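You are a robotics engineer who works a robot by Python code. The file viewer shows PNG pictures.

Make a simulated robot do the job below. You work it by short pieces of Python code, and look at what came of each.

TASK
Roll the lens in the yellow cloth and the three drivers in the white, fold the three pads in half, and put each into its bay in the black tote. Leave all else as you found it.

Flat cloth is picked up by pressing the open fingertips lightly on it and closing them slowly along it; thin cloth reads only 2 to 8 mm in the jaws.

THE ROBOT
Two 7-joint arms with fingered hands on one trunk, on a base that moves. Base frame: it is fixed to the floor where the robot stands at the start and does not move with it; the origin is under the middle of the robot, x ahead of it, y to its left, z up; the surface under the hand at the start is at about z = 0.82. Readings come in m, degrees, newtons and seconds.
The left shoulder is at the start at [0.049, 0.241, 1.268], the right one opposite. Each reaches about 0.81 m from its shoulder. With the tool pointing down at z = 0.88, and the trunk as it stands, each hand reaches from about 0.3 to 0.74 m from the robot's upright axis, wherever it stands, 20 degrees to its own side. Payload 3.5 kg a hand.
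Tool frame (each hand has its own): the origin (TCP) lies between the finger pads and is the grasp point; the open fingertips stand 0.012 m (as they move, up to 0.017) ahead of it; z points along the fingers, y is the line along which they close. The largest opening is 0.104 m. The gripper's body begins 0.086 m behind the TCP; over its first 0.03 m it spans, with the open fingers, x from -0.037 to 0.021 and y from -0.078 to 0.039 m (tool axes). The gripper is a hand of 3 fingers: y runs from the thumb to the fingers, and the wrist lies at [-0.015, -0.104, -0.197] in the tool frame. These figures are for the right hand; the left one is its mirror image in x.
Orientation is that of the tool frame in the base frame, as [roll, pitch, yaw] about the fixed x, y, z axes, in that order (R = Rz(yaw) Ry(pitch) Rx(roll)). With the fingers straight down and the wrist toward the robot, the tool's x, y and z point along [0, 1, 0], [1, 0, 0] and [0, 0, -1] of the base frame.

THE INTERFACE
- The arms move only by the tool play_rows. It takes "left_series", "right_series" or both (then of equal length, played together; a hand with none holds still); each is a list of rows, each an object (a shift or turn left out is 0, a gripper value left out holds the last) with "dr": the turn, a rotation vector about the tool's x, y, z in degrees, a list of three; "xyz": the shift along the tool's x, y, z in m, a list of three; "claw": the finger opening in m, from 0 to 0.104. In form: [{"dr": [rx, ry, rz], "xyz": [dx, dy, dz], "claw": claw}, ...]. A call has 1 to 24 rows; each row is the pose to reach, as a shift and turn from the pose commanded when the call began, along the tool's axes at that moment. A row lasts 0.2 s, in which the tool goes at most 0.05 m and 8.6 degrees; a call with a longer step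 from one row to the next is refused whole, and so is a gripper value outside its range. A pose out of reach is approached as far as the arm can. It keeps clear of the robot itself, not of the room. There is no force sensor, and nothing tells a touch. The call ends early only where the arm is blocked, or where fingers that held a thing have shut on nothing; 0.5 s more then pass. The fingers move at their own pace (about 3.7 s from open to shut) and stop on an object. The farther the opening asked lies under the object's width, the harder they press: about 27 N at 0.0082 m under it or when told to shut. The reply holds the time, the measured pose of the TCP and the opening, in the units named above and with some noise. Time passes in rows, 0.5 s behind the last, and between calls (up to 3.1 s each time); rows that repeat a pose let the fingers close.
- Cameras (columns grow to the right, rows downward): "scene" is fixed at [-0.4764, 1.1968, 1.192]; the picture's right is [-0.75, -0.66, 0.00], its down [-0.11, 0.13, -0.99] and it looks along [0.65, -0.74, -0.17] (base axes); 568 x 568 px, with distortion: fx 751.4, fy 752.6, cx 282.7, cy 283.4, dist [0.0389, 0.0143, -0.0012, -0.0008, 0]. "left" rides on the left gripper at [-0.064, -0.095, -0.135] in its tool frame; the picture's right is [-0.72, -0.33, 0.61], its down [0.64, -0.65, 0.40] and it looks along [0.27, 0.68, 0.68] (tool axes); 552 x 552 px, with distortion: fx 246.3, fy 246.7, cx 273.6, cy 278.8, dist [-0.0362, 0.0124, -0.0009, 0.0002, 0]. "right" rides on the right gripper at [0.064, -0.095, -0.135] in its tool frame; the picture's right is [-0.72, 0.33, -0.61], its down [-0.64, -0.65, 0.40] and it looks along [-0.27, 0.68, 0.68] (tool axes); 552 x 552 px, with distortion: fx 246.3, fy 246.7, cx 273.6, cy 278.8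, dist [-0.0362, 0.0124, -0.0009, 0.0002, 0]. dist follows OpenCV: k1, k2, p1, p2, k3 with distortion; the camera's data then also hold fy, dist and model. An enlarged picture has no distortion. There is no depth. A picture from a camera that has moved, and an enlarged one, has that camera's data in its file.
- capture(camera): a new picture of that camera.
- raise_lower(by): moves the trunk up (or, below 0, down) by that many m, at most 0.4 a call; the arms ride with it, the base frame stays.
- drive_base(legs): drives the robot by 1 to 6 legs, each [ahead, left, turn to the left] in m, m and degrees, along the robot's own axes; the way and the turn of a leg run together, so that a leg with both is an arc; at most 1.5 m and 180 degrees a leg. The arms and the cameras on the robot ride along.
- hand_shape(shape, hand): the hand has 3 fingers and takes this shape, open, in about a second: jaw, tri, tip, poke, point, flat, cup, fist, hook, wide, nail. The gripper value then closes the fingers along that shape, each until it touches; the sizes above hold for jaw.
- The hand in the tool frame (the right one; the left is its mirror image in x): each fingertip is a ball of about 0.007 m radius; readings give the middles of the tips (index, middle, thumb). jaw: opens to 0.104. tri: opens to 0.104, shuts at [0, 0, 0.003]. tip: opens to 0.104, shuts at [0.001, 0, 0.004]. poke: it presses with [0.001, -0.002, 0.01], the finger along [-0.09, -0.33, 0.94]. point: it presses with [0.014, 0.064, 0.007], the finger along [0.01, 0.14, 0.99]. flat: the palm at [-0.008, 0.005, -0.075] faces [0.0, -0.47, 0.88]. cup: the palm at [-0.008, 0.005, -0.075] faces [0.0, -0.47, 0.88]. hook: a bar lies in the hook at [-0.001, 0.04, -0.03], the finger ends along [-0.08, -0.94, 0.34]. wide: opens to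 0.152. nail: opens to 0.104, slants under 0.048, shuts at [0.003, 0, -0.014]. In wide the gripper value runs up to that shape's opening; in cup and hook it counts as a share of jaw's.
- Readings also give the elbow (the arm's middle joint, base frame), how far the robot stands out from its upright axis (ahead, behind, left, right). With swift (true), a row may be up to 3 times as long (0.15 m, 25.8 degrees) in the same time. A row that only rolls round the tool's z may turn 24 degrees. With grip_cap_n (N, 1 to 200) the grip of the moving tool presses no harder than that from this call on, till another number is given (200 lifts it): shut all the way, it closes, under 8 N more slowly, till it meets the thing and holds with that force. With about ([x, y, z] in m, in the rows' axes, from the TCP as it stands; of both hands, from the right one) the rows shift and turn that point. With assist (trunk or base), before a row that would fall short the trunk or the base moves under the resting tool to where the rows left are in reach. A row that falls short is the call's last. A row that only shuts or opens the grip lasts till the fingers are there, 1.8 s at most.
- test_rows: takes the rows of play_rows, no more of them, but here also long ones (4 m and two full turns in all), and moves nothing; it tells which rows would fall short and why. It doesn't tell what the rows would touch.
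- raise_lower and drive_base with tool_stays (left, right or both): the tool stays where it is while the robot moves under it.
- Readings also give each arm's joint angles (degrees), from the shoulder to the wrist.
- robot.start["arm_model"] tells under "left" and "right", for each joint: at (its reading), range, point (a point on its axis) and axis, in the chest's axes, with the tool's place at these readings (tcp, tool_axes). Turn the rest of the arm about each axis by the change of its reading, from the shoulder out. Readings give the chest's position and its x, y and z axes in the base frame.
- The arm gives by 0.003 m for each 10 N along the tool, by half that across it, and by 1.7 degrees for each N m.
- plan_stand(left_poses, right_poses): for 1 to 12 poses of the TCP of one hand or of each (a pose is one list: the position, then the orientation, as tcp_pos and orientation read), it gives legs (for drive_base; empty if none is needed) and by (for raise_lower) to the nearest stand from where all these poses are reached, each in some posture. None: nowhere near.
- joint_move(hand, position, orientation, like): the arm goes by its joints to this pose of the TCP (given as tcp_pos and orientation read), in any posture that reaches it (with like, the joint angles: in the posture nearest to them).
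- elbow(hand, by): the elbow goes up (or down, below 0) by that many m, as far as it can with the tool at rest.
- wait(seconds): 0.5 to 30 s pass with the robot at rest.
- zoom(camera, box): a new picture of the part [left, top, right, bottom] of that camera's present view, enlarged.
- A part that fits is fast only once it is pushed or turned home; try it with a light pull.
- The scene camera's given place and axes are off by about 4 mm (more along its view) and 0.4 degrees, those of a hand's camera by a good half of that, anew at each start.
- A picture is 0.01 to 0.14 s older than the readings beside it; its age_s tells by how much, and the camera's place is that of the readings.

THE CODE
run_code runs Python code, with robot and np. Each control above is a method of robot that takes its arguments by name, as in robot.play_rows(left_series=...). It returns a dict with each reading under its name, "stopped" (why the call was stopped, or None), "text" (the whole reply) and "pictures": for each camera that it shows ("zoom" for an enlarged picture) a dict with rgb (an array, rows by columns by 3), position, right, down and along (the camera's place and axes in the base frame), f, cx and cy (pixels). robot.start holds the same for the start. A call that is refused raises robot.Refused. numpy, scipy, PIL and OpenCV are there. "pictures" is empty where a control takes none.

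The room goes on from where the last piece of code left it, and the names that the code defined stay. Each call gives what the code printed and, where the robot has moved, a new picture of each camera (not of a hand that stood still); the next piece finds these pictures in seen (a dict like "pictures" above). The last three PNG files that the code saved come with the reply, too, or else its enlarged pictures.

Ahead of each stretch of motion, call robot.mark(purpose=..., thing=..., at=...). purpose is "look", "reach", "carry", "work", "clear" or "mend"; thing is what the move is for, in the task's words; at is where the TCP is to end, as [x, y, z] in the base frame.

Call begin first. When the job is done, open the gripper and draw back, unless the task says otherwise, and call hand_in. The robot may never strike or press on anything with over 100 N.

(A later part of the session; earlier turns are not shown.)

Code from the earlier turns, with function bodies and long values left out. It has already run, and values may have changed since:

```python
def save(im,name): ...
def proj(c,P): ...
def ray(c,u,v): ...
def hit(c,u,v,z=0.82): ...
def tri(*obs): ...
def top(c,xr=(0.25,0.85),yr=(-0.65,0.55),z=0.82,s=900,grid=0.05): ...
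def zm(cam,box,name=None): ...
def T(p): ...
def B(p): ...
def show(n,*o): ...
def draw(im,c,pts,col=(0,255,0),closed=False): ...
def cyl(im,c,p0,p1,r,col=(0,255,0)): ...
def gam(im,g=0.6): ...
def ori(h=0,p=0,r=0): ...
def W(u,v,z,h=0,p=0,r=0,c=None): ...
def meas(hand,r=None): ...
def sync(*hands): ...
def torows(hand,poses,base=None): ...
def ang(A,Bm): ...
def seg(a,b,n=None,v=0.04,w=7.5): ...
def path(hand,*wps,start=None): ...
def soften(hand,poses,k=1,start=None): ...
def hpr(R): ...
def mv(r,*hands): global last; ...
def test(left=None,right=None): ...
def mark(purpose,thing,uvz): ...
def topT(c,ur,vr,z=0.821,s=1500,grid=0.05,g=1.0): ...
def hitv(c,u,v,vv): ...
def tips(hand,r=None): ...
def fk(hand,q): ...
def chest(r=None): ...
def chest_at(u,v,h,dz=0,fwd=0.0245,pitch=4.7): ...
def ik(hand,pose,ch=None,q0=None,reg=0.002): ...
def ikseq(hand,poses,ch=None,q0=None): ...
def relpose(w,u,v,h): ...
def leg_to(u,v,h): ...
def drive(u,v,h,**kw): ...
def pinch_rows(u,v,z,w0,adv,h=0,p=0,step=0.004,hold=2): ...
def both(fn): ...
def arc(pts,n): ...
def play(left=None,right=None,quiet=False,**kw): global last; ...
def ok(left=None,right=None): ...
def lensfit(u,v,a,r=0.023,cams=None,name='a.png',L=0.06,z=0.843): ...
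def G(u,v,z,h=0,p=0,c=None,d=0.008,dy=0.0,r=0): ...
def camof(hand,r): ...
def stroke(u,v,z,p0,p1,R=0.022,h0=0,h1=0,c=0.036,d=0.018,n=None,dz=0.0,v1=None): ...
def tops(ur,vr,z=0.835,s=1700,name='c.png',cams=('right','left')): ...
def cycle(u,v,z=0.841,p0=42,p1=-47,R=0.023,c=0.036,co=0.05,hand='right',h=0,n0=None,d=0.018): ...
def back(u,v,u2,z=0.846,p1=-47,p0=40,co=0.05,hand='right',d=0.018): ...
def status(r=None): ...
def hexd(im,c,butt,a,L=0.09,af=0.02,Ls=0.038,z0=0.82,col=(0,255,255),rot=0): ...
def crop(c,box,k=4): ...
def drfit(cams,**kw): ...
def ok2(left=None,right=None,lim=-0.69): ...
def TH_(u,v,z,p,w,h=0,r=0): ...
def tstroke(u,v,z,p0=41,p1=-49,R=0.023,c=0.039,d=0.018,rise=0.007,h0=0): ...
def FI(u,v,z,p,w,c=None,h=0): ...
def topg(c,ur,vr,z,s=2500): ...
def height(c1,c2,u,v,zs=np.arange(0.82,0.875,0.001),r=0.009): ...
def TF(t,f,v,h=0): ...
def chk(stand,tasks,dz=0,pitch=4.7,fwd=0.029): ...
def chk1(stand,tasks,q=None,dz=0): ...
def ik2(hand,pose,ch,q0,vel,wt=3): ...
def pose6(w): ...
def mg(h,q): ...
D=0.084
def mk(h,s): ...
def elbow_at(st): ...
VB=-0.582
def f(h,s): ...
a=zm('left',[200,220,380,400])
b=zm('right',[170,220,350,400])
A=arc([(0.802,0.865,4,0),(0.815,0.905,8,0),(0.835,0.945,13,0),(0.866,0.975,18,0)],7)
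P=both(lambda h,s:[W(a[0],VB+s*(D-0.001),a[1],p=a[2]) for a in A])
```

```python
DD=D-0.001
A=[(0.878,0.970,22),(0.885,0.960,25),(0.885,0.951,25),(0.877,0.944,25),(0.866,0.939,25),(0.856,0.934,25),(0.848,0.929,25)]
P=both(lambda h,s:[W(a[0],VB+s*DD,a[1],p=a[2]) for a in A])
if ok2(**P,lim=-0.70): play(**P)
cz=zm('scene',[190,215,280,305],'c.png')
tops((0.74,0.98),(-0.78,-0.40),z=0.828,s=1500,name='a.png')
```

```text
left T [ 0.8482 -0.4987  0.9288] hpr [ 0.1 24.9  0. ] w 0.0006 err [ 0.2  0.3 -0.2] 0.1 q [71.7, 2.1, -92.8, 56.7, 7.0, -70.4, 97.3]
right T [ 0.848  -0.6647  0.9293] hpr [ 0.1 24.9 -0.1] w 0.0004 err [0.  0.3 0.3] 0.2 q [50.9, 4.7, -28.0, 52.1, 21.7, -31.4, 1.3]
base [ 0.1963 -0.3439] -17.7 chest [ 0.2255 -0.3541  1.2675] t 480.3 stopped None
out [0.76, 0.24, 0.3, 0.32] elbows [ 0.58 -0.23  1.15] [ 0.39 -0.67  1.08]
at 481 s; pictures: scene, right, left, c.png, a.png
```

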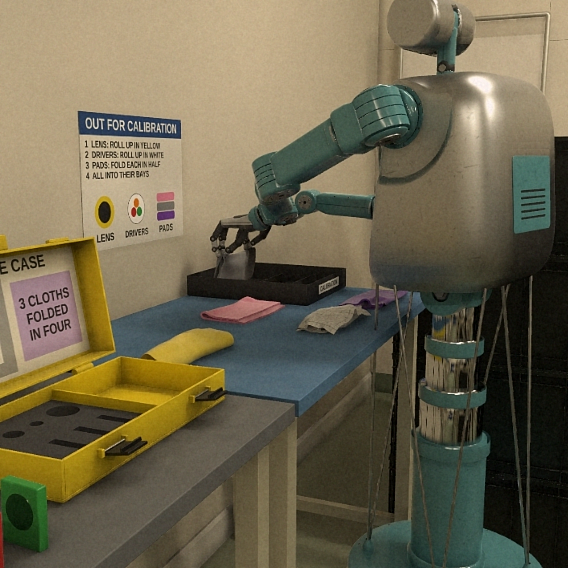

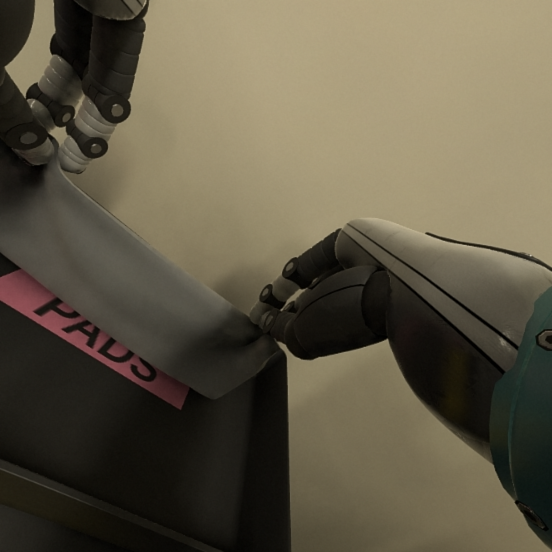

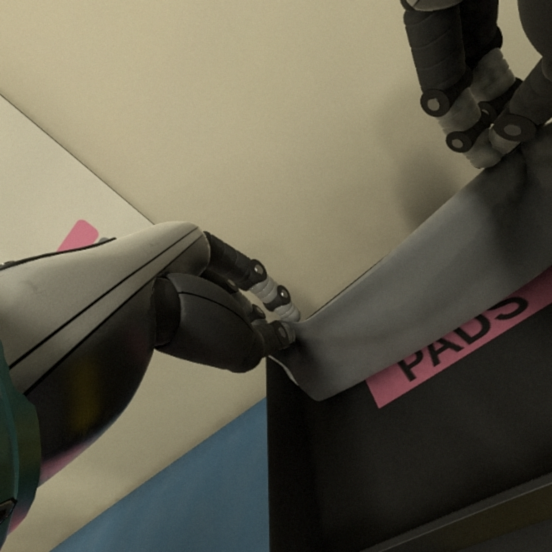

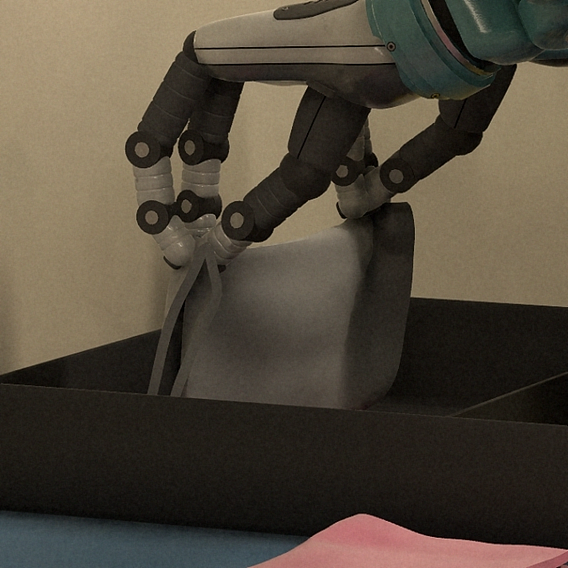

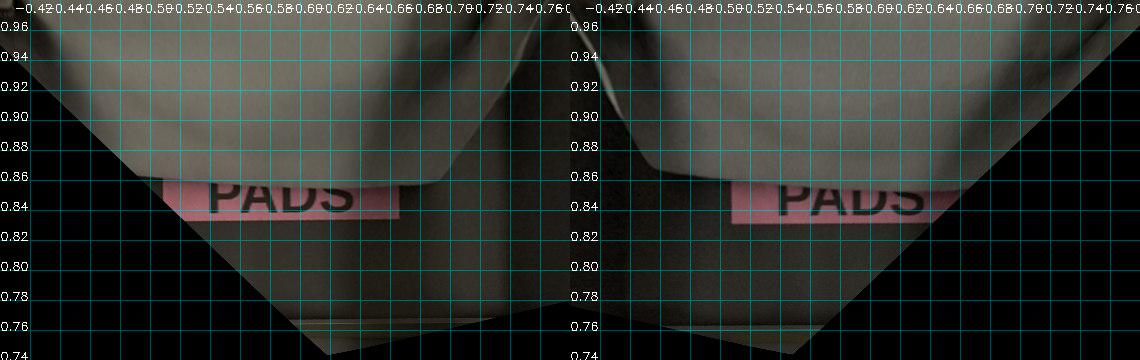

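```python
A=[(0.857,0.926,25),(0.866,0.922,25),(0.867,0.916,25),(0.858,0.906,25),(0.846,0.893,24),(0.833,0.879,21),(0.822,0.866,17),(0.814,0.855,13),(0.810,0.848,10)]
P=both(lambda h,s:[W(a[0],VB+s*DD,a[1],p=a[2]) for a in A])
if ok2(**P,lim=-0.70): play(**P)
cz=zm('scene',[200,235,290,305],'c.png')
tops((0.74,0.98),(-0.78,-0.40),z=0.832,s=1500,name='a.png')
```

```text
left T [ 0.81   -0.4991  0.8488] hpr [-0.3 10.  -0.2] w 0.0006 err [ 0.  -0.1  0.8] 0.4 q [66.5, -1.4, -90.3, 47.2, 17.8, -62.7, 90.6]
right T [ 0.8095 -0.6647  0.8481] hpr [0.1 9.7 0. ] w 0.0004 err [-0.5  0.3  0.1] 0.3 q [52.8, 2.6, -30.0, 39.7, 25.3, -36.9, -2.2]
base [ 0.1963 -0.344 ] -17.7 chest [ 0.2253 -0.3542  1.2675] t 482.9 stopped None
out [0.73, 0.24, 0.29, 0.31] elbows [ 0.56 -0.25  1.12] [ 0.4  -0.66  1.08]
at 483 s; pictures: scene, right, left, c.png, a.png
```

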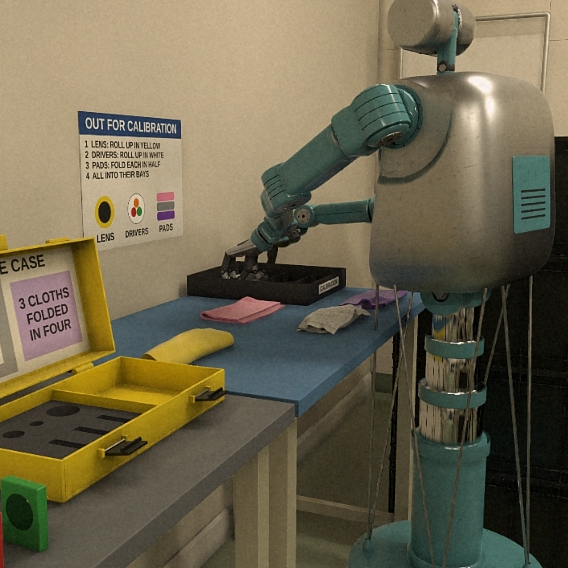

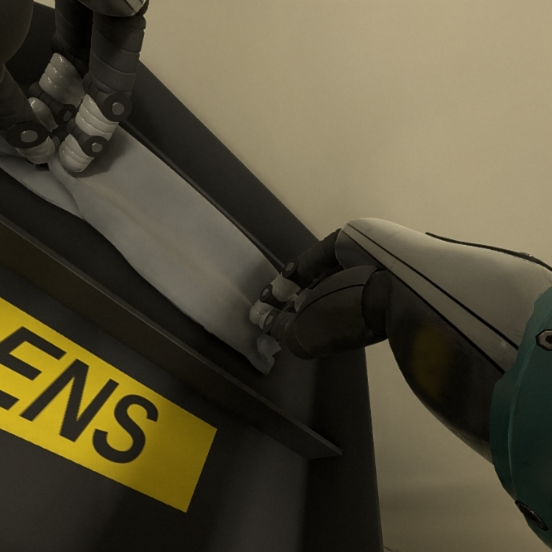

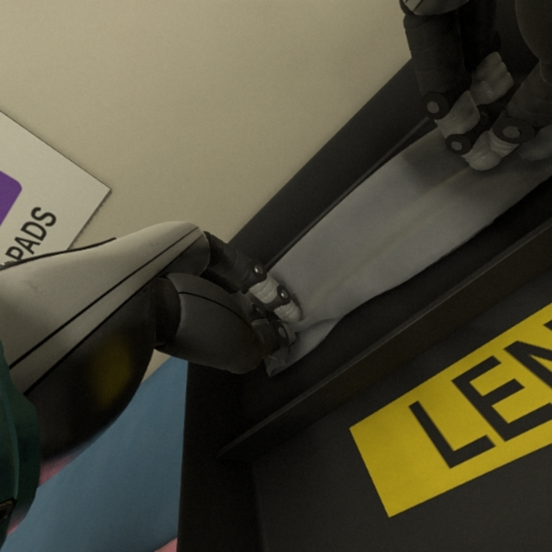

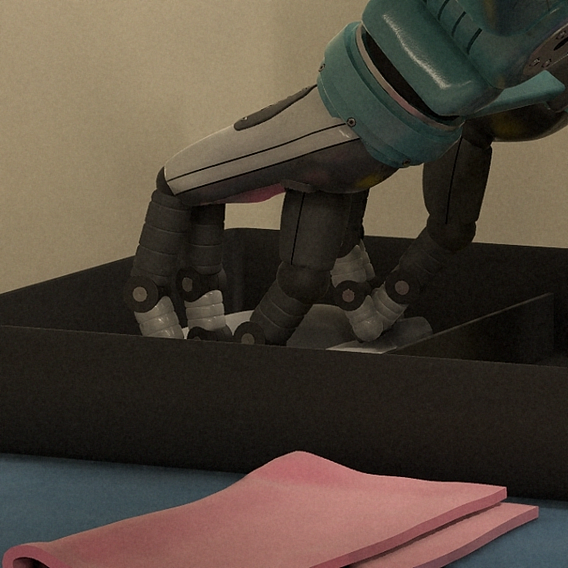

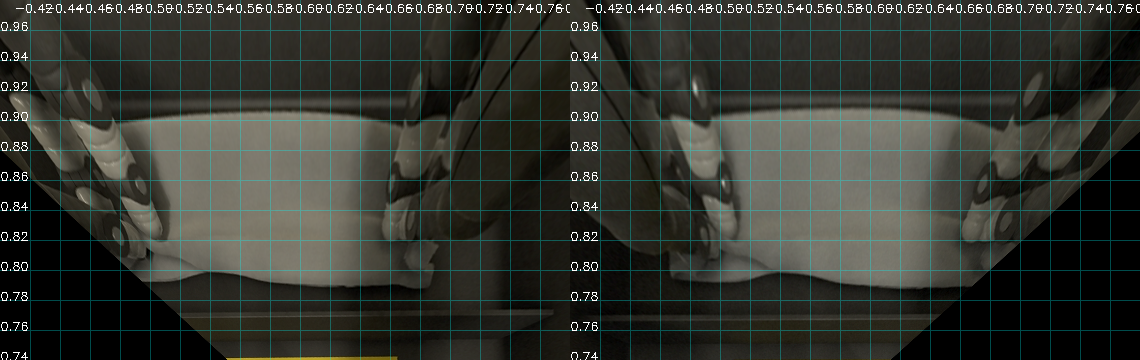

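```python
mark('clear','grey pad',[0.79,VB,0.935])
def f(h,s):
    v=VB+s*DD
    return [W(0.807,v,0.848,p=9,c=0.012),W(0.805,v,0.848,p=7,c=0.016),W(0.803,v,0.851,p=5,c=0.021),W(0.801,v,0.861,p=3,c=0.026),W(0.799,v,0.882,p=0,c=0.031),W(0.796,v,0.91,p=-4,c=0.036),W(0.79,v,0.935,p=-8,c=0.041)]
P=both(f)
if ok2(**P,lim=-0.70): play(**P)
zm('scene',[200,245,300,305],'c.png')
tops((0.74,0.96),(-0.76,-0.42),z=0.833,s=1700,name='a.png')
a=zm('left',[240,250,380,390]); b=zm('right',[170,250,310,390])
save(np.hstack([gam(a['rgb'],0.6),gam(b['rgb'],0.6)]),'b.png')
```

```text
left T [ 0.7901 -0.4989  0.9349] hpr [-0.2 -7.8 -0.2] w 0.0388 err [ 0.1  0.1 -0.1] 0.3 q [74.7, 2.2, -77.3, 54.1, 39.4, -77.1, 71.7]
right T [ 0.7901 -0.6653  0.9358] hpr [-0.  -8.  -0.1] w 0.0379 err [ 0.1 -0.3  0.8] 0.1 q [65.4, 1.5, -30.0, 40.7, 26.7, -67.6, 0.1]
base [ 0.1963 -0.344 ] -17.7 chest [ 0.2255 -0.3541  1.2675] t 484.9 stopped None
out [0.73, 0.24, 0.3, 0.3] elbows [ 0.58 -0.24  1.17] [ 0.43 -0.67  1.14]
at 485 s; pictures: scene, right, left, c.png, a.png, b.png
```

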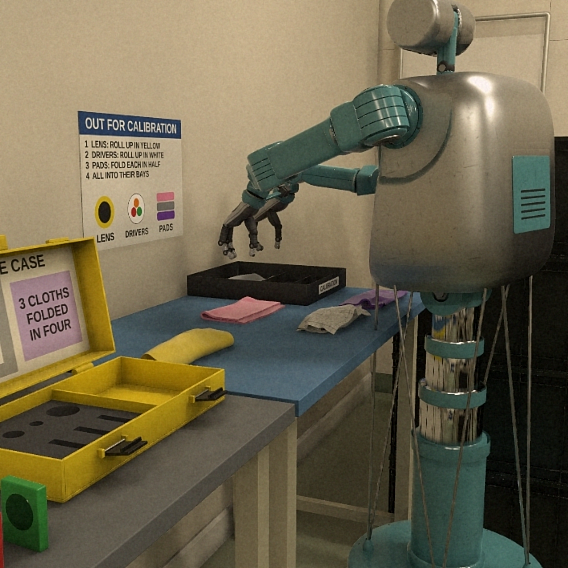

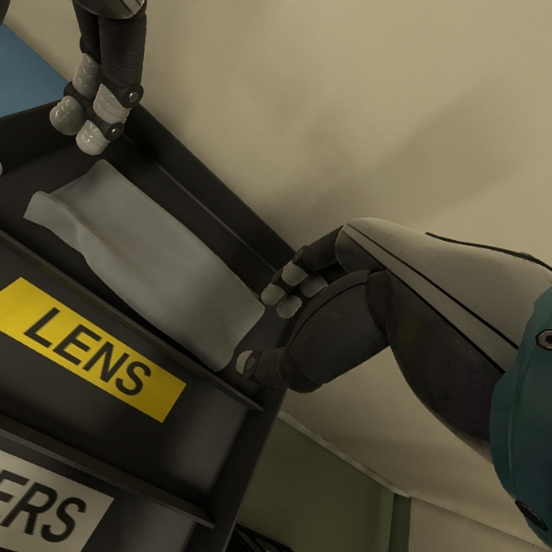

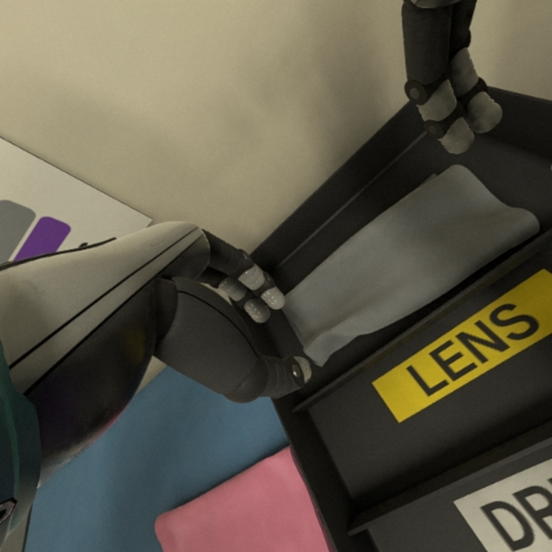

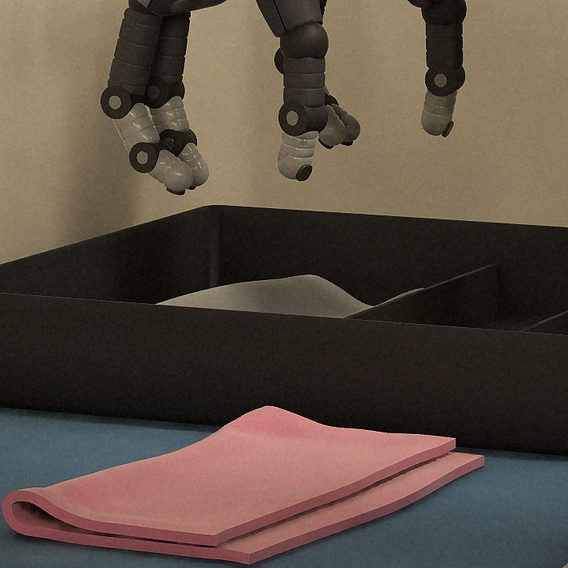

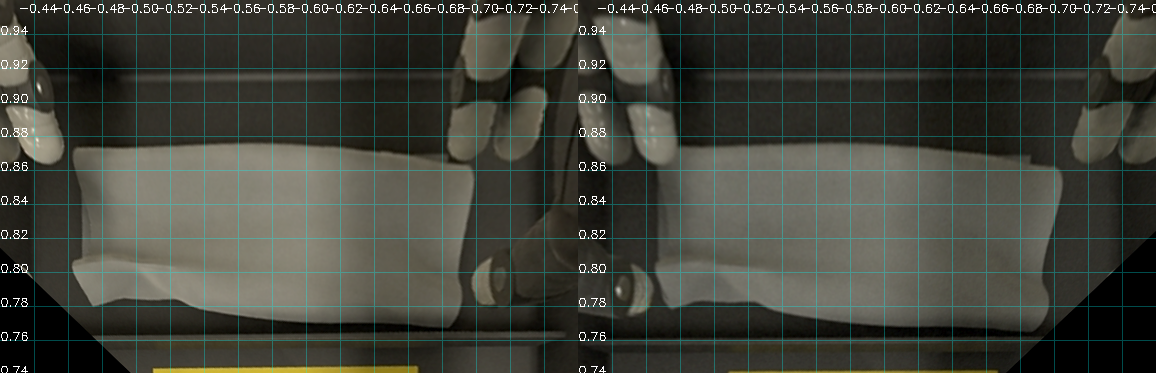

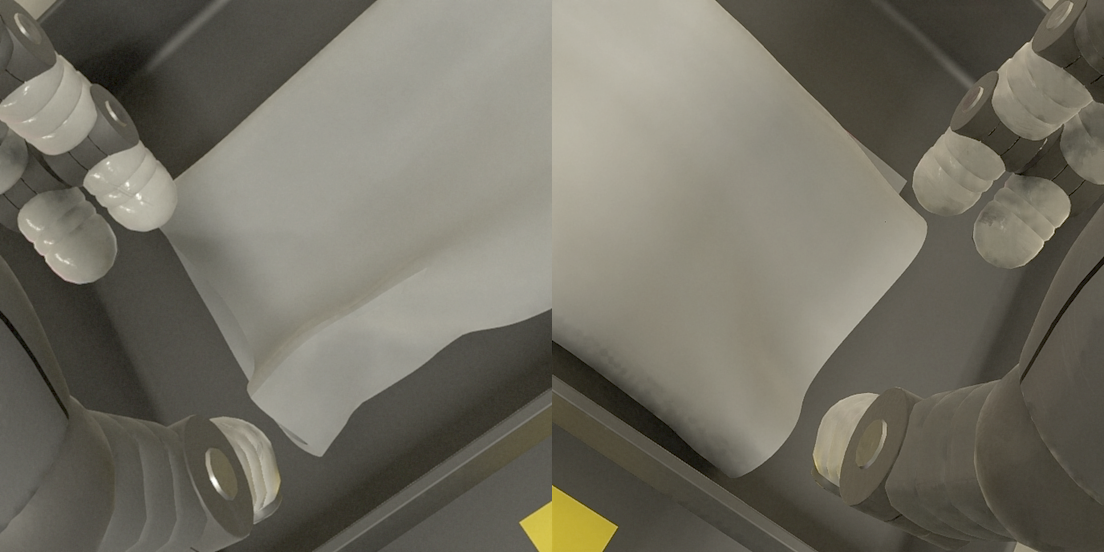

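```python
a=zm('left',[425,145,545,265]); b=zm('right',[10,135,130,255])
save(np.hstack([gam(a['rgb'],0.6),gam(b['rgb'],0.6)]),'b.png')
cz=zm('scene',[215,255,285,295]); save(gam(cz['rgb'],0.6),'c.png')
for P_ in[(0.865,-0.695,0.83),(0.865,-0.695,0.85),(0.845,-0.695,0.85),(0.80,-0.695,0.835),(0.77,-0.695,0.84),(0.865,-0.58,0.85)]:
    print(P_,np.round(proj(cz,B(P_))),np.round(proj(a,B(P_))))
```

```text
(0.865, -0.695, 0.83) [287. 327.] [ 90. 119.]
(0.865, -0.695, 0.85) [286. 273.] [89. 58.]
(0.845, -0.695, 0.85) [336. 277.] [170.  98.]
(0.8, -0.695, 0.835) [449. 325.] [373. 252.]
(0.77, -0.695, 0.84) [526. 317.] [551. 326.]
(0.865, -0.58, 0.85) [143. 320.] [-343.  427.]
at 485 s; pictures: b.png, c.png
```

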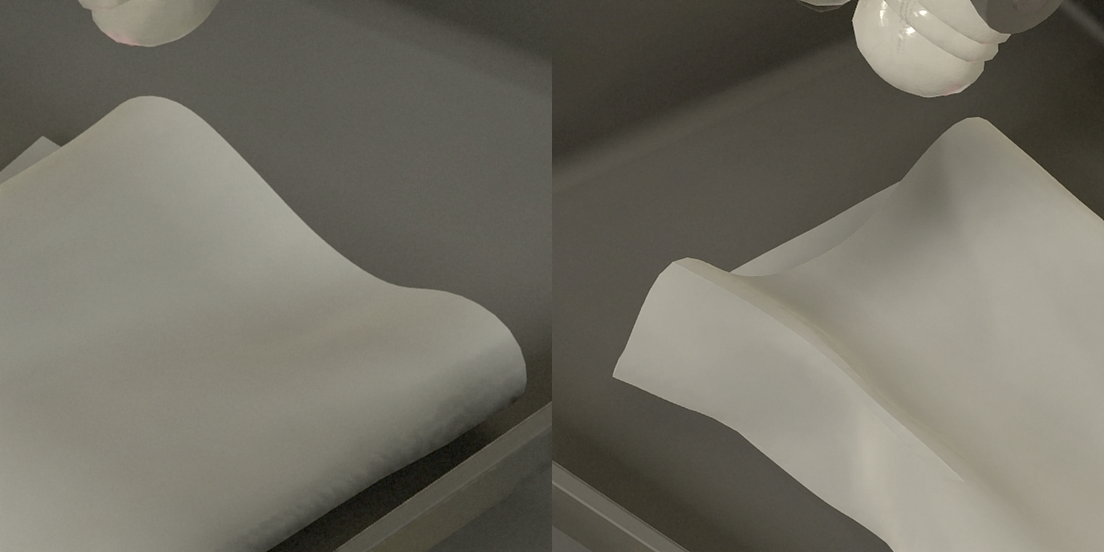

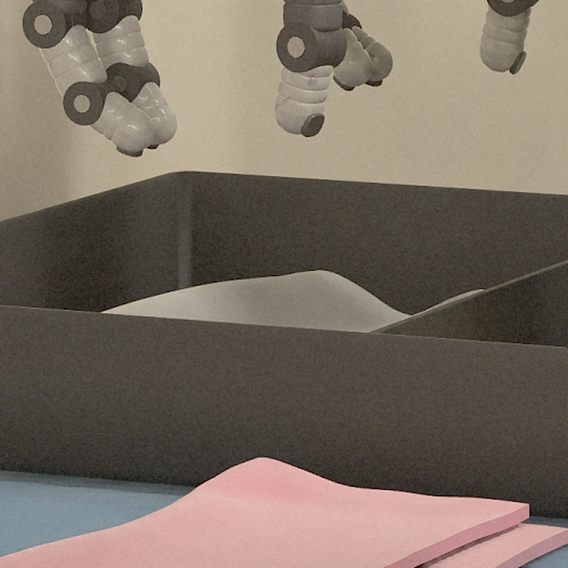

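```python
mark('work','grey pad',[0.805,VB,0.843])
def f(h,s):
    v=VB+s*0.062; w=0.038
    o=path(h,(FI(0.852,v,0.872,-2,w,c=w),3))
    o+=[FI(u,v,z,-2,w,c=w) for u,z in[(0.847,0.856),(0.841,0.846),(0.836,0.841),(0.831,0.8395),(0.831,0.8395),(0.831,0.853)]]
    return o+path(h,(W(0.79,VB+s*0.075,0.925,p=-8,c=0.042),3),start=o[-1])
P=both(f)
if ok2(**P,lim=-0.70): play(**P)
cz=zm('scene',[215,255,285,295]); save(gam(cz['rgb'],0.6),'c.png')
tops((0.74,0.96),(-0.76,-0.42),z=0.833,s=1700,name='a.png')
a=zm('left',[420,130,552,262]); b=zm('right',[0,125,132,257])
save(np.hstack([gam(a['rgb'],0.6),gam(b['rgb'],0.6)]),'b.png')
```

```text
left hand would fall short: row 3, 4, 5 (row 3: the arm is stretched; short by 0.004 m and 0.0 degrees; another posture of the arm reaches the last pose; with assist the robot looks for a place from which the rows are in reach)
right hand would fall short: row 3, 4, 5, 6 (row 3: the arm is stretched; short by 0.021 m and 2.0 degrees; another posture of the arm reaches the last pose; with assist the robot looks for a place from which the rows are in reach)
left fingertips at the last pose, as now bent (base frame): [[0.936, -0.235, 0.917], [0.931, -0.219, 0.917], [0.881, -0.246, 0.926]]
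right fingertips at the last pose, as now bent (base frame): [[0.977, -0.366, 0.918], [0.983, -0.382, 0.918], [0.927, -0.389, 0.926]]
at 485 s; pictures: scene, c.png, a.png, b.png
```

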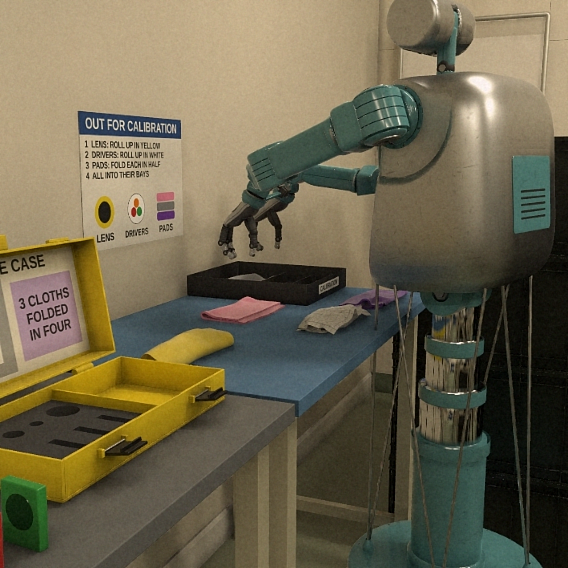

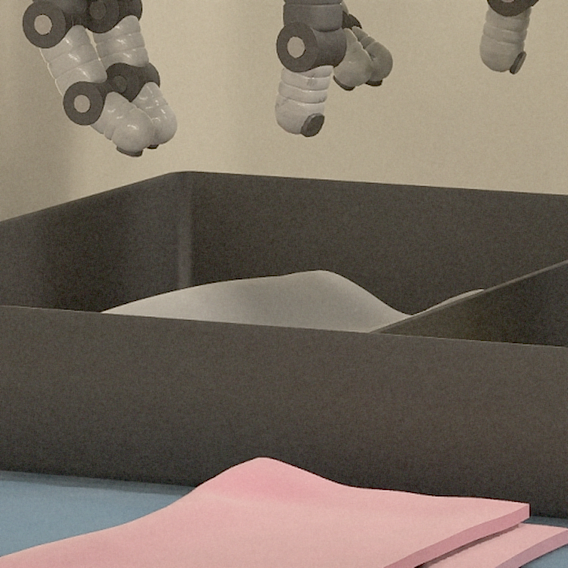

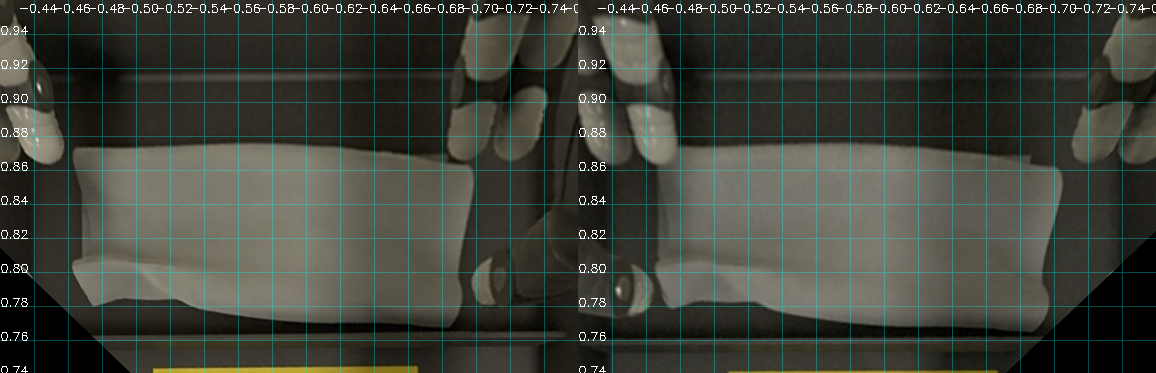

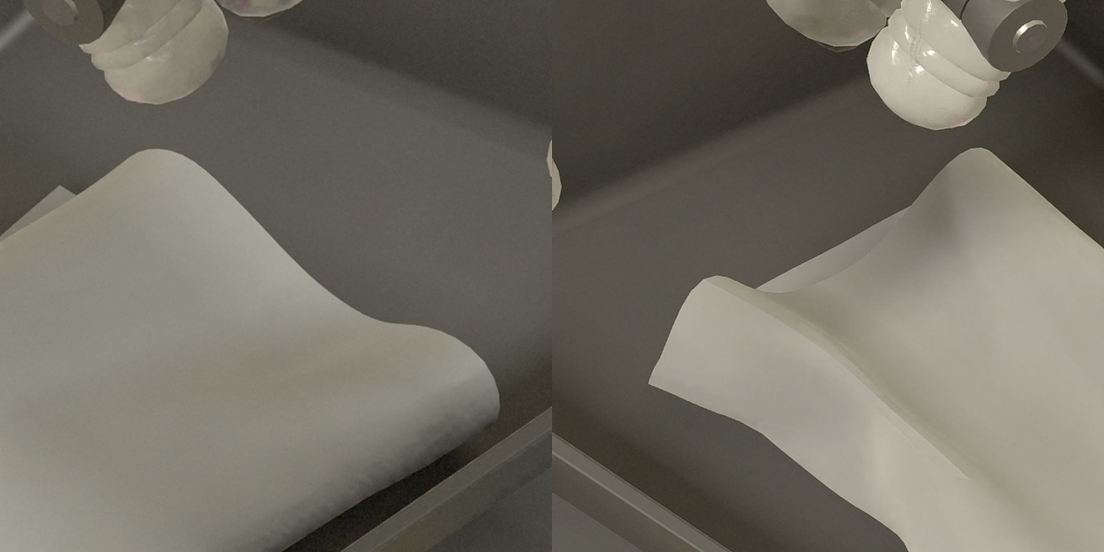

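```python
def f(h,s):
    v=VB+s*0.062; w=0.006
    o=path(h,(W(0.843,v,0.874,p=16,c=w),5))
    o=[(p,R,max(w,0.038-0.0064*(i+1))) for i,(p,R,c) in enumerate(o)]
    o+=[W(u,v,z,p=16,c=w) for u,z in[(0.840,0.859),(0.834,0.850),(0.828,0.845),(0.821,0.8445),(0.820,0.8445),(0.819,0.858)]]
    o2=path(h,(W(0.785,VB+s*0.075,0.925,p=-5,c=0.03),4),start=o[-1])
    return o+[(p,R,w+0.006*(i+1)) for i,(p,R,c) in enumerate(o2)]
P=both(f)
if ok2(**P,lim=-0.70): play(**P)
cz=zm('scene',[215,255,285,295]); save(gam(cz['rgb'],0.6),'c.png')
tops((0.74,0.96),(-0.76,-0.42),z=0.833,s=1700,name='a.png')
a=zm('left',[420,130,552,262]); b=zm('right',[0,125,132,257])
save(np.hstack([gam(a['rgb'],0.6),gam(b['rgb'],0.6)]),'b.png')
```

```text
left T [ 0.7857 -0.5061  0.9245] hpr [-0.7 -4.9 -0.9] w 0.0287 err [ 0.7  0.9 -0.5] 1.1 q [74.0, 2.3, -80.7, 56.3, 37.2, -74.9, 76.1]
right T [ 0.7839 -0.6574  0.9258] hpr [ 0.7 -5.   1.2] w 0.0293 err [-1.1 -0.4  0.8] 1.4 q [60.0, 3.8, -30.3, 49.2, 27.2, -66.6, 1.7]
base [ 0.1963 -0.3439] -17.7 chest [ 0.2251 -0.3541  1.2683] t 488.4 stopped None
out [0.72, 0.24, 0.3, 0.32] elbows [ 0.58 -0.23  1.16] [ 0.42 -0.68  1.12]
at 488 s; pictures: scene, right, left, c.png, a.png, b.png
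```

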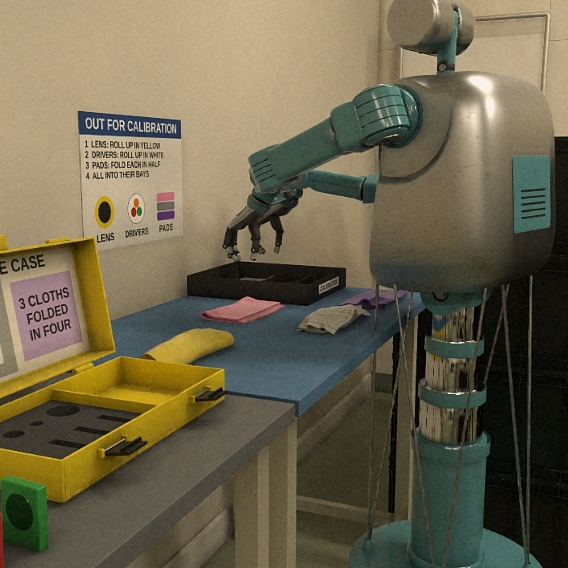

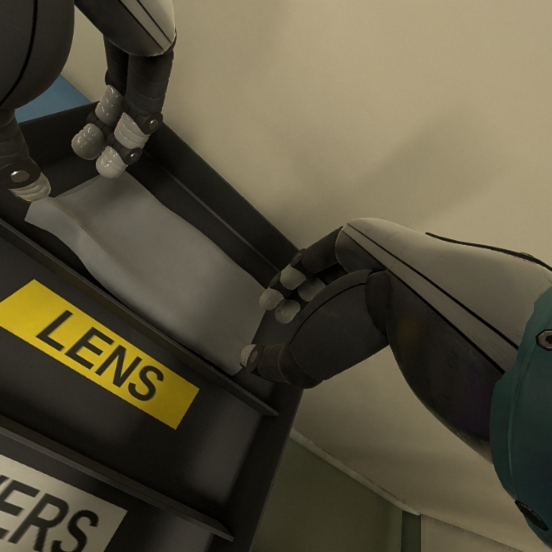

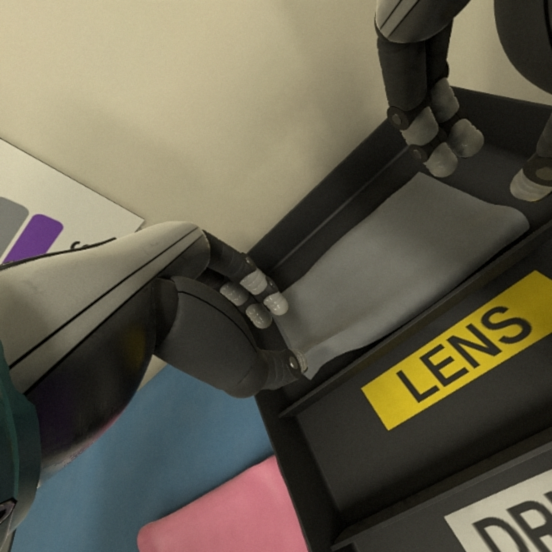

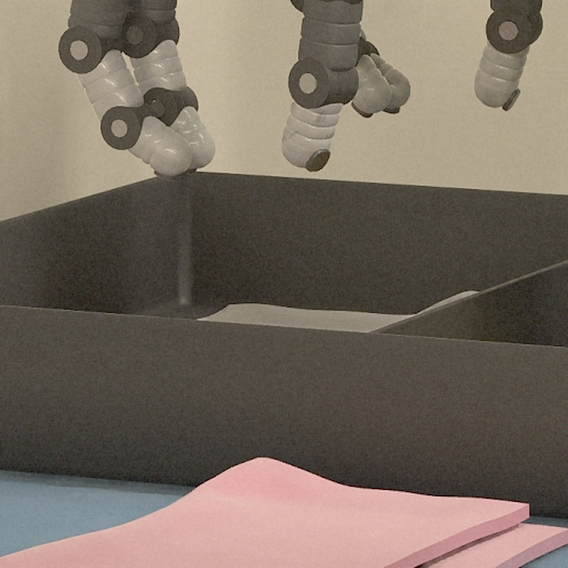

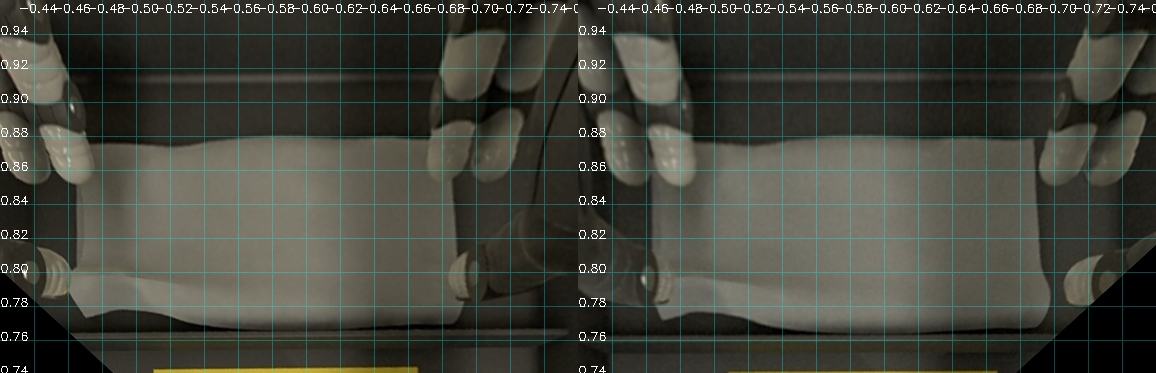

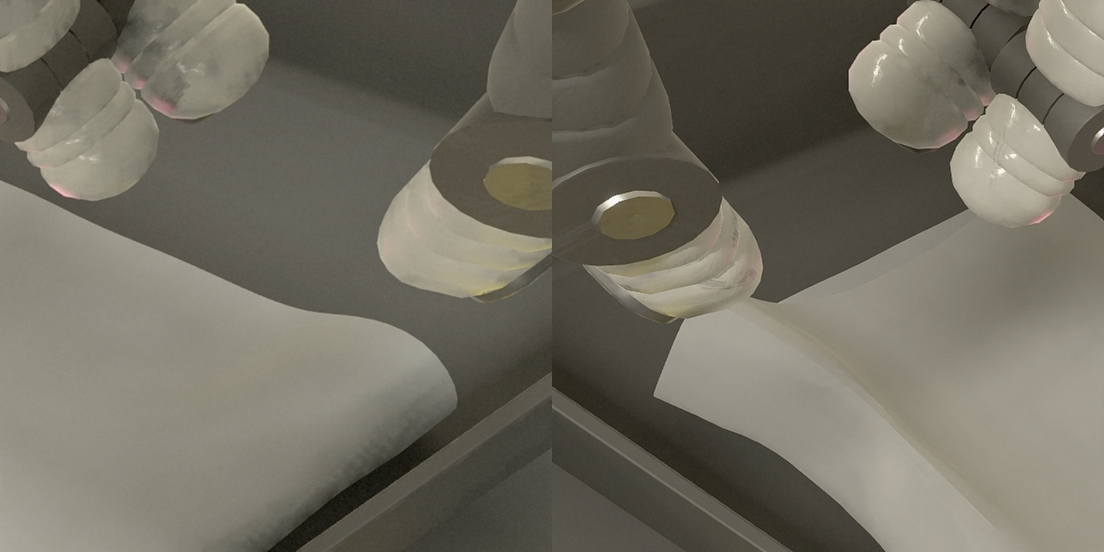

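```python
ST=(0.1963,-0.344,-17.7); VP=-0.297
chk(ST,[('mid',0.73,-0.44,0.93,-4,D),('above',0.69,VP,0.90,-2,D),('press',0.70,VP,0.84,0,D),('drag',0.655,VP,0.84,0,D),('pinch',0.71,VP,0.836,-14,D),('lift',0.69,VP,0.95,0,D),('carry',0.76,-0.44,1.01,8,D)])
cz=zm('scene',[190,280,290,335],'c.png')
```

```text
mid: l e0.000/0 el[ 0.59 -0.07  1.15] bend102 m29 | r e0.000/0 el[ 0.39 -0.63  1.06] bend77 m22 | 
above: l e0.000/0 el[0.53 0.06 1.17] bend122 m22 | r e0.000/0 el[ 0.37 -0.55  1.04] bend76 m9 | 
press: l e0.000/0 el[0.53 0.05 1.15] bend113 m31 | r e0.000/0 el[ 0.36 -0.55  1.04] bend65 m9 | 
drag: l e0.000/0 el[0.52 0.06 1.14] bend121 m23 | r e0.000/0 el[ 0.33 -0.56  1.01] bend79 m14 | 
pinch: l e0.000/0 el[0.54 0.04 1.15] bend102 m42 | r e0.000/0 el[ 0.41 -0.53  1.1 ] bend39 m1 | 
lift: l e0.000/0 el[0.53 0.07 1.19] bend129 m15 | r e0.000/0 el[ 0.39 -0.57  1.06] bend83 m12 | 
carry: l e0.000/0 el[ 0.6  -0.06  1.18] bend109 m23 | r e0.000/0 el[ 0.4  -0.65  1.08] bend84 m25 |
at 488 s; pictures: c.png
```

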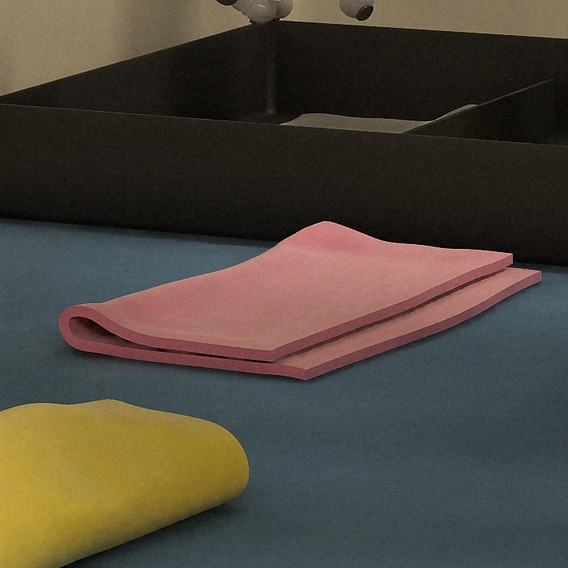

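```python
mark('reach','pink pad',[0.695,VP,0.895])
def f(h,s):
    o=path(h,(W(0.745,-0.47+s*0.08,0.93,p=-3,c=0.03),3),(W(0.705,-0.34+s*D,0.925,p=0,c=0.03),4),(W(0.695,VP+s*D,0.895,p=2,c=0.03),2))
    return soften(h,o)
P=both(f)
if ok2(**P,lim=-0.70): play(**P)
tops((0.58,0.80),(-0.46,-0.14),z=0.83,s=1700,name='a.png')
```

```text
left T [ 0.6954 -0.2124  0.8952] hpr [-0.3  2.2 -0.3] w 0.0293 err [0.4 0.6 0.2] 0.5 q [58.2, 61.6, -86.0, 123.3, 19.0, -74.5, 93.1]
right T [ 0.6946 -0.3806  0.8955] hpr [ 0.1  2.1 -0.3] w 0.0297 err [-0.4  0.4  0.5] 0.3 q [55.4, -4.1, -75.5, 77.1, 14.7, -73.8, 59.1]
base [ 0.1963 -0.3439] -17.7 chest [ 0.225  -0.3541  1.2685] t 490.6 stopped None
out [0.55, 0.24, 0.56, 0.3] elbows [0.53 0.07 1.17] [ 0.41 -0.61  1.08]
at 491 s; pictures: scene, right, left, a.png
```

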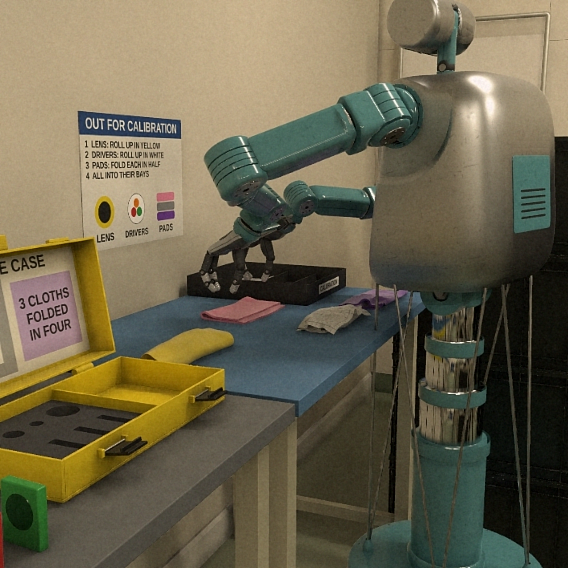

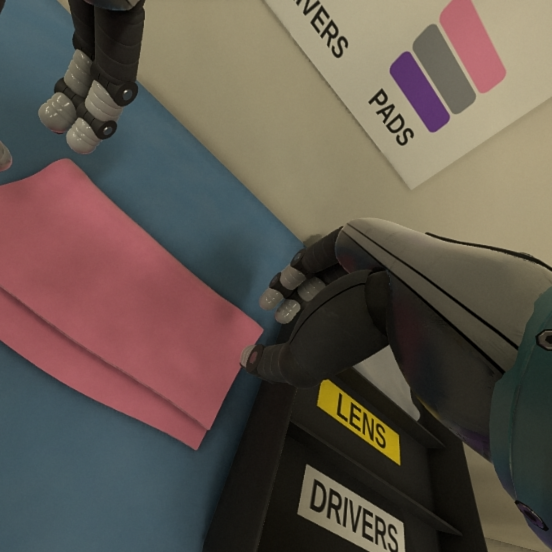

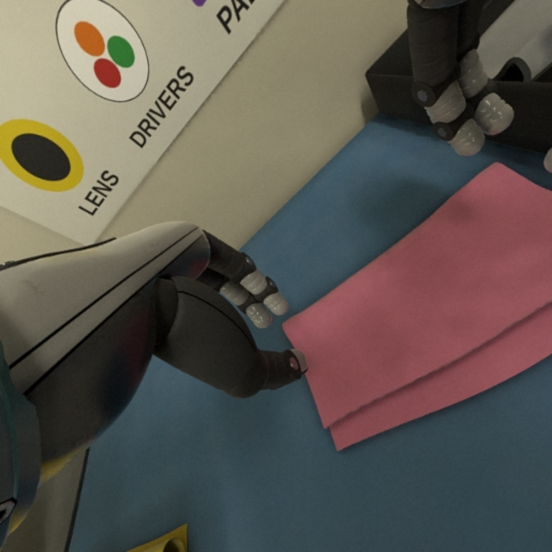

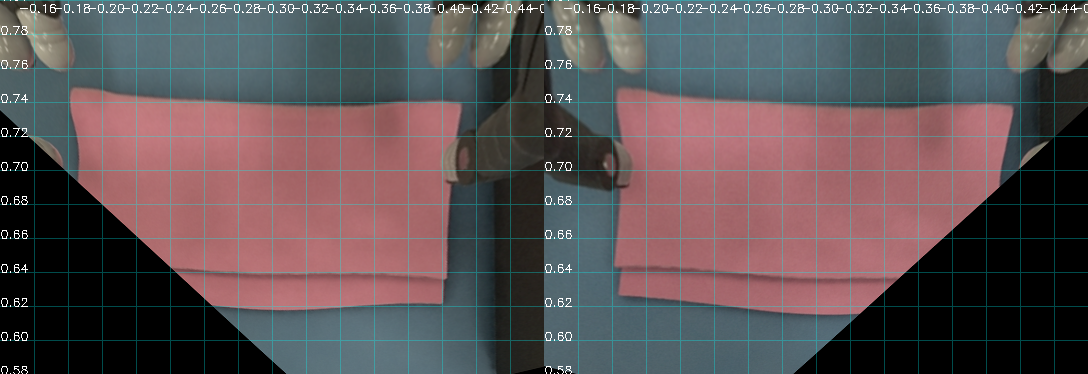

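```python
a=zm('left',[460,20,552,112]); save(gam(a['rgb'],0.6),'b.png')
VP=-0.294
mark('work','pink pad',[0.65,VP,0.839])
def f(h,s):
    v=VP+s*D; w=0.03; du=0.002*s
    o=path(h,(W(0.692+du,v,0.85,p=0,c=w),2))+[W(u+du,v,z,p=0,c=w) for u,z in[(0.692,0.841),(0.690,0.839),(0.682,0.839),(0.672,0.839),(0.662,0.839),(0.652,0.839),(0.650,0.839),(0.652,0.852),(0.675,0.862)]]
    return o+[W(0.70+du,v,0.86,p=-7,c=0.027)]
P=both(f)
if ok2(**P,lim=-0.70): play(**P)
tops((0.56,0.78),(-0.46,-0.14),z=0.83,s=1700,name='a.png')
cz=zm('scene',[190,280,290,335],'c.png')
```

```text
left T [ 0.7022 -0.2103  0.8598] hpr [-0.3 -7.1 -0.1] w 0.026 err [ 0.2 -0.3 -0.2] 0.3 q [59.5, 58.6, -86.6, 112.9, 30.6, -68.0, 86.2]
right T [ 0.6976 -0.3777  0.86  ] hpr [ 0.2 -7.4  0. ] w 0.0279 err [-0.4  0.3  0. ] 0.4 q [63.8, -8.6, -85.6, 61.3, 33.5, -66.3, 59.4]
base [ 0.1963 -0.3439] -17.7 chest [ 0.2251 -0.3542  1.2679] t 493.5 stopped None
out [0.55, 0.24, 0.55, 0.3] elbows [0.53 0.05 1.16] [ 0.43 -0.6   1.12]
at 493 s; pictures: scene, right, left, b.png, a.png, c.png
```

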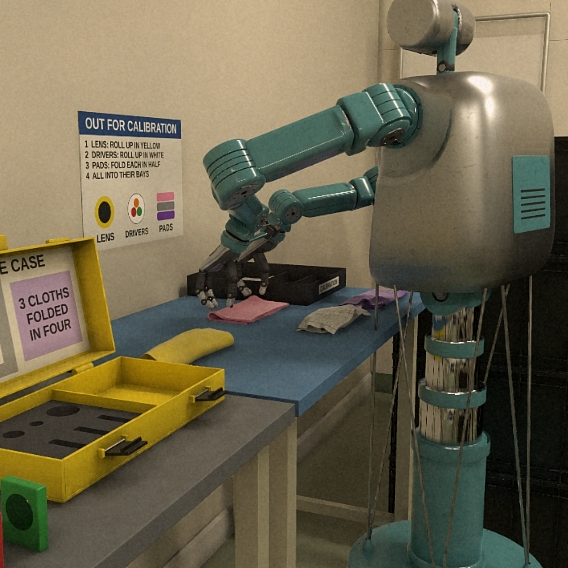

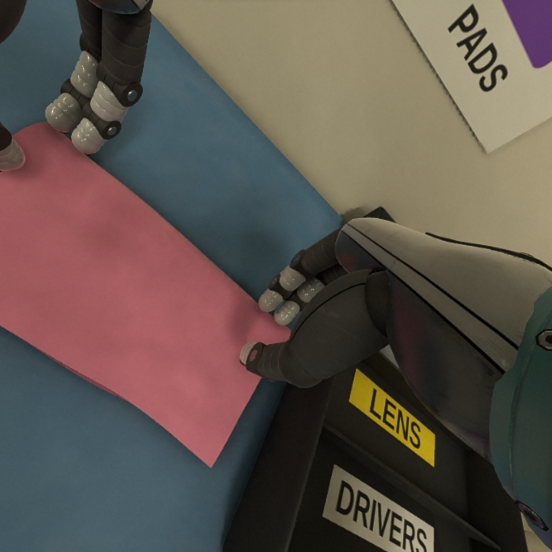

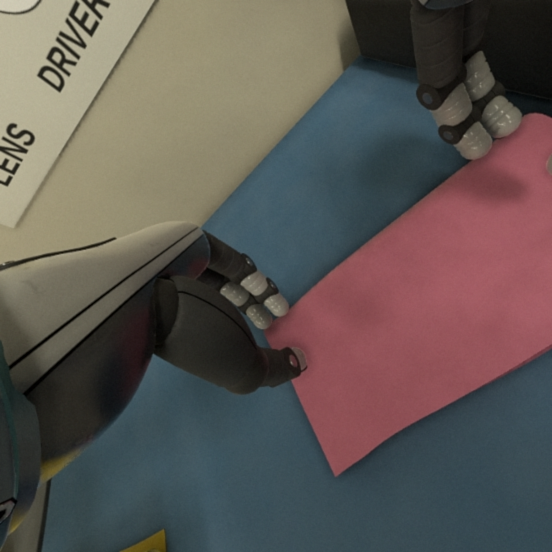

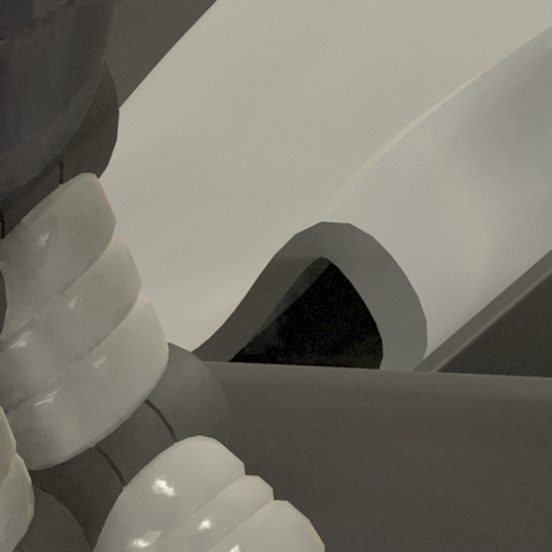

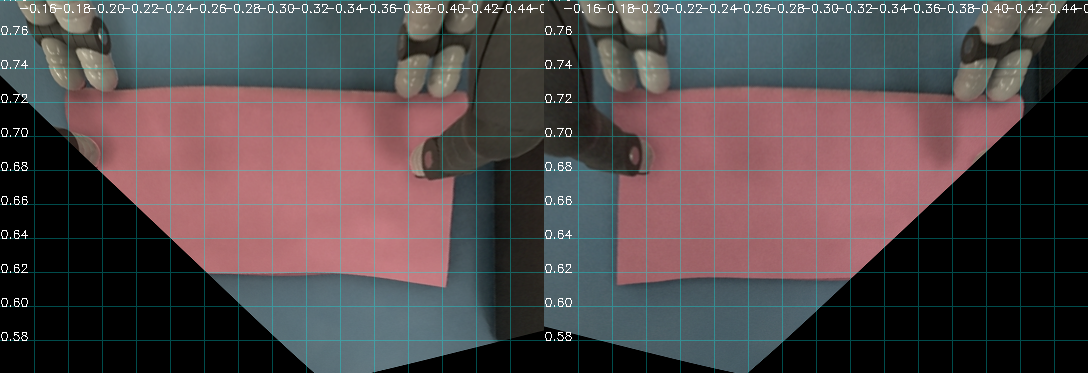

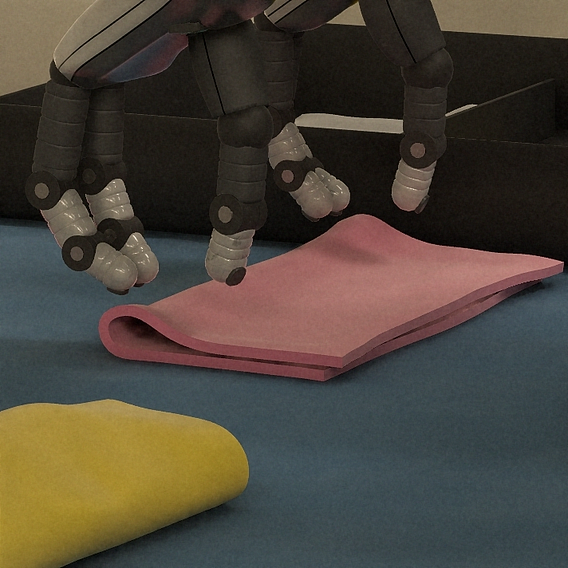

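```python
def f(h,s):
    v=VP+s*D; du=0.002*s
    seq=[((0.697,0.848),(0.738,0.842)),((0.696,0.837),(0.737,0.831)),((0.692,0.835),(0.734,0.830)),((0.683,0.835),(0.727,0.830)),((0.673,0.835),(0.721,0.830)),((0.665,0.835),(0.717,0.830)),((0.663,0.835),(0.716,0.830)),
         ((0.665,0.841),(0.716,0.831)),((0.671,0.841),(0.716,0.831)),((0.677,0.840),(0.716,0.8305)),((0.681,0.838),(0.715,0.830)),((0.683,0.8365),(0.712,0.830)),((0.685,0.836),(0.708,0.831)),((0.686,0.8355),(0.704,0.832))]
    o=[TF((t[0]+du,t[1]),(g[0]+du,g[1]),v) for t,g in seq]
    e=W(0.695+du,v,0.837,p=-10,c=0)
    return o+[e,e,W(0.695+du,v,0.845,p=-9,c=0),W(0.692+du,v,0.865,p=-6,c=0)]
P=both(f)
if ok2(**P,lim=-0.70): play(**P,grip_cap_n=25)
a=zm('left',[200,220,380,400]); b=zm('right',[170,220,350,400])
save(np.hstack([gam(a['rgb'],0.7),gam(b['rgb'],0.7)]),'a.png')
cz=zm('scene',[190,270,290,335],'c.png')
```

```text
left T [ 0.695  -0.2092  0.8646] hpr [-0.2 -5.9  0.1] w 0.0 err [ 1.   0.8 -0.4] 0.2 q [59.0, 59.6, -86.7, 115.9, 28.4, -69.8, 88.1]
right T [ 0.69   -0.3783  0.8652] hpr [-0.2 -6.   0.1] w 0.0059 err [-0.  -0.3  0.2] 0.2 q [63.7, -6.4, -86.3, 66.9, 31.5, -68.3, 62.9]
base [ 0.1963 -0.344 ] -17.7 chest [ 0.2255 -0.3542  1.2674] t 497.6 stopped None
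out [0.54, 0.24, 0.55, 0.3] elbows [0.53 0.06 1.16] [ 0.43 -0.61  1.11]
at 498 s; pictures: scene, right, left, a.png, c.png
```

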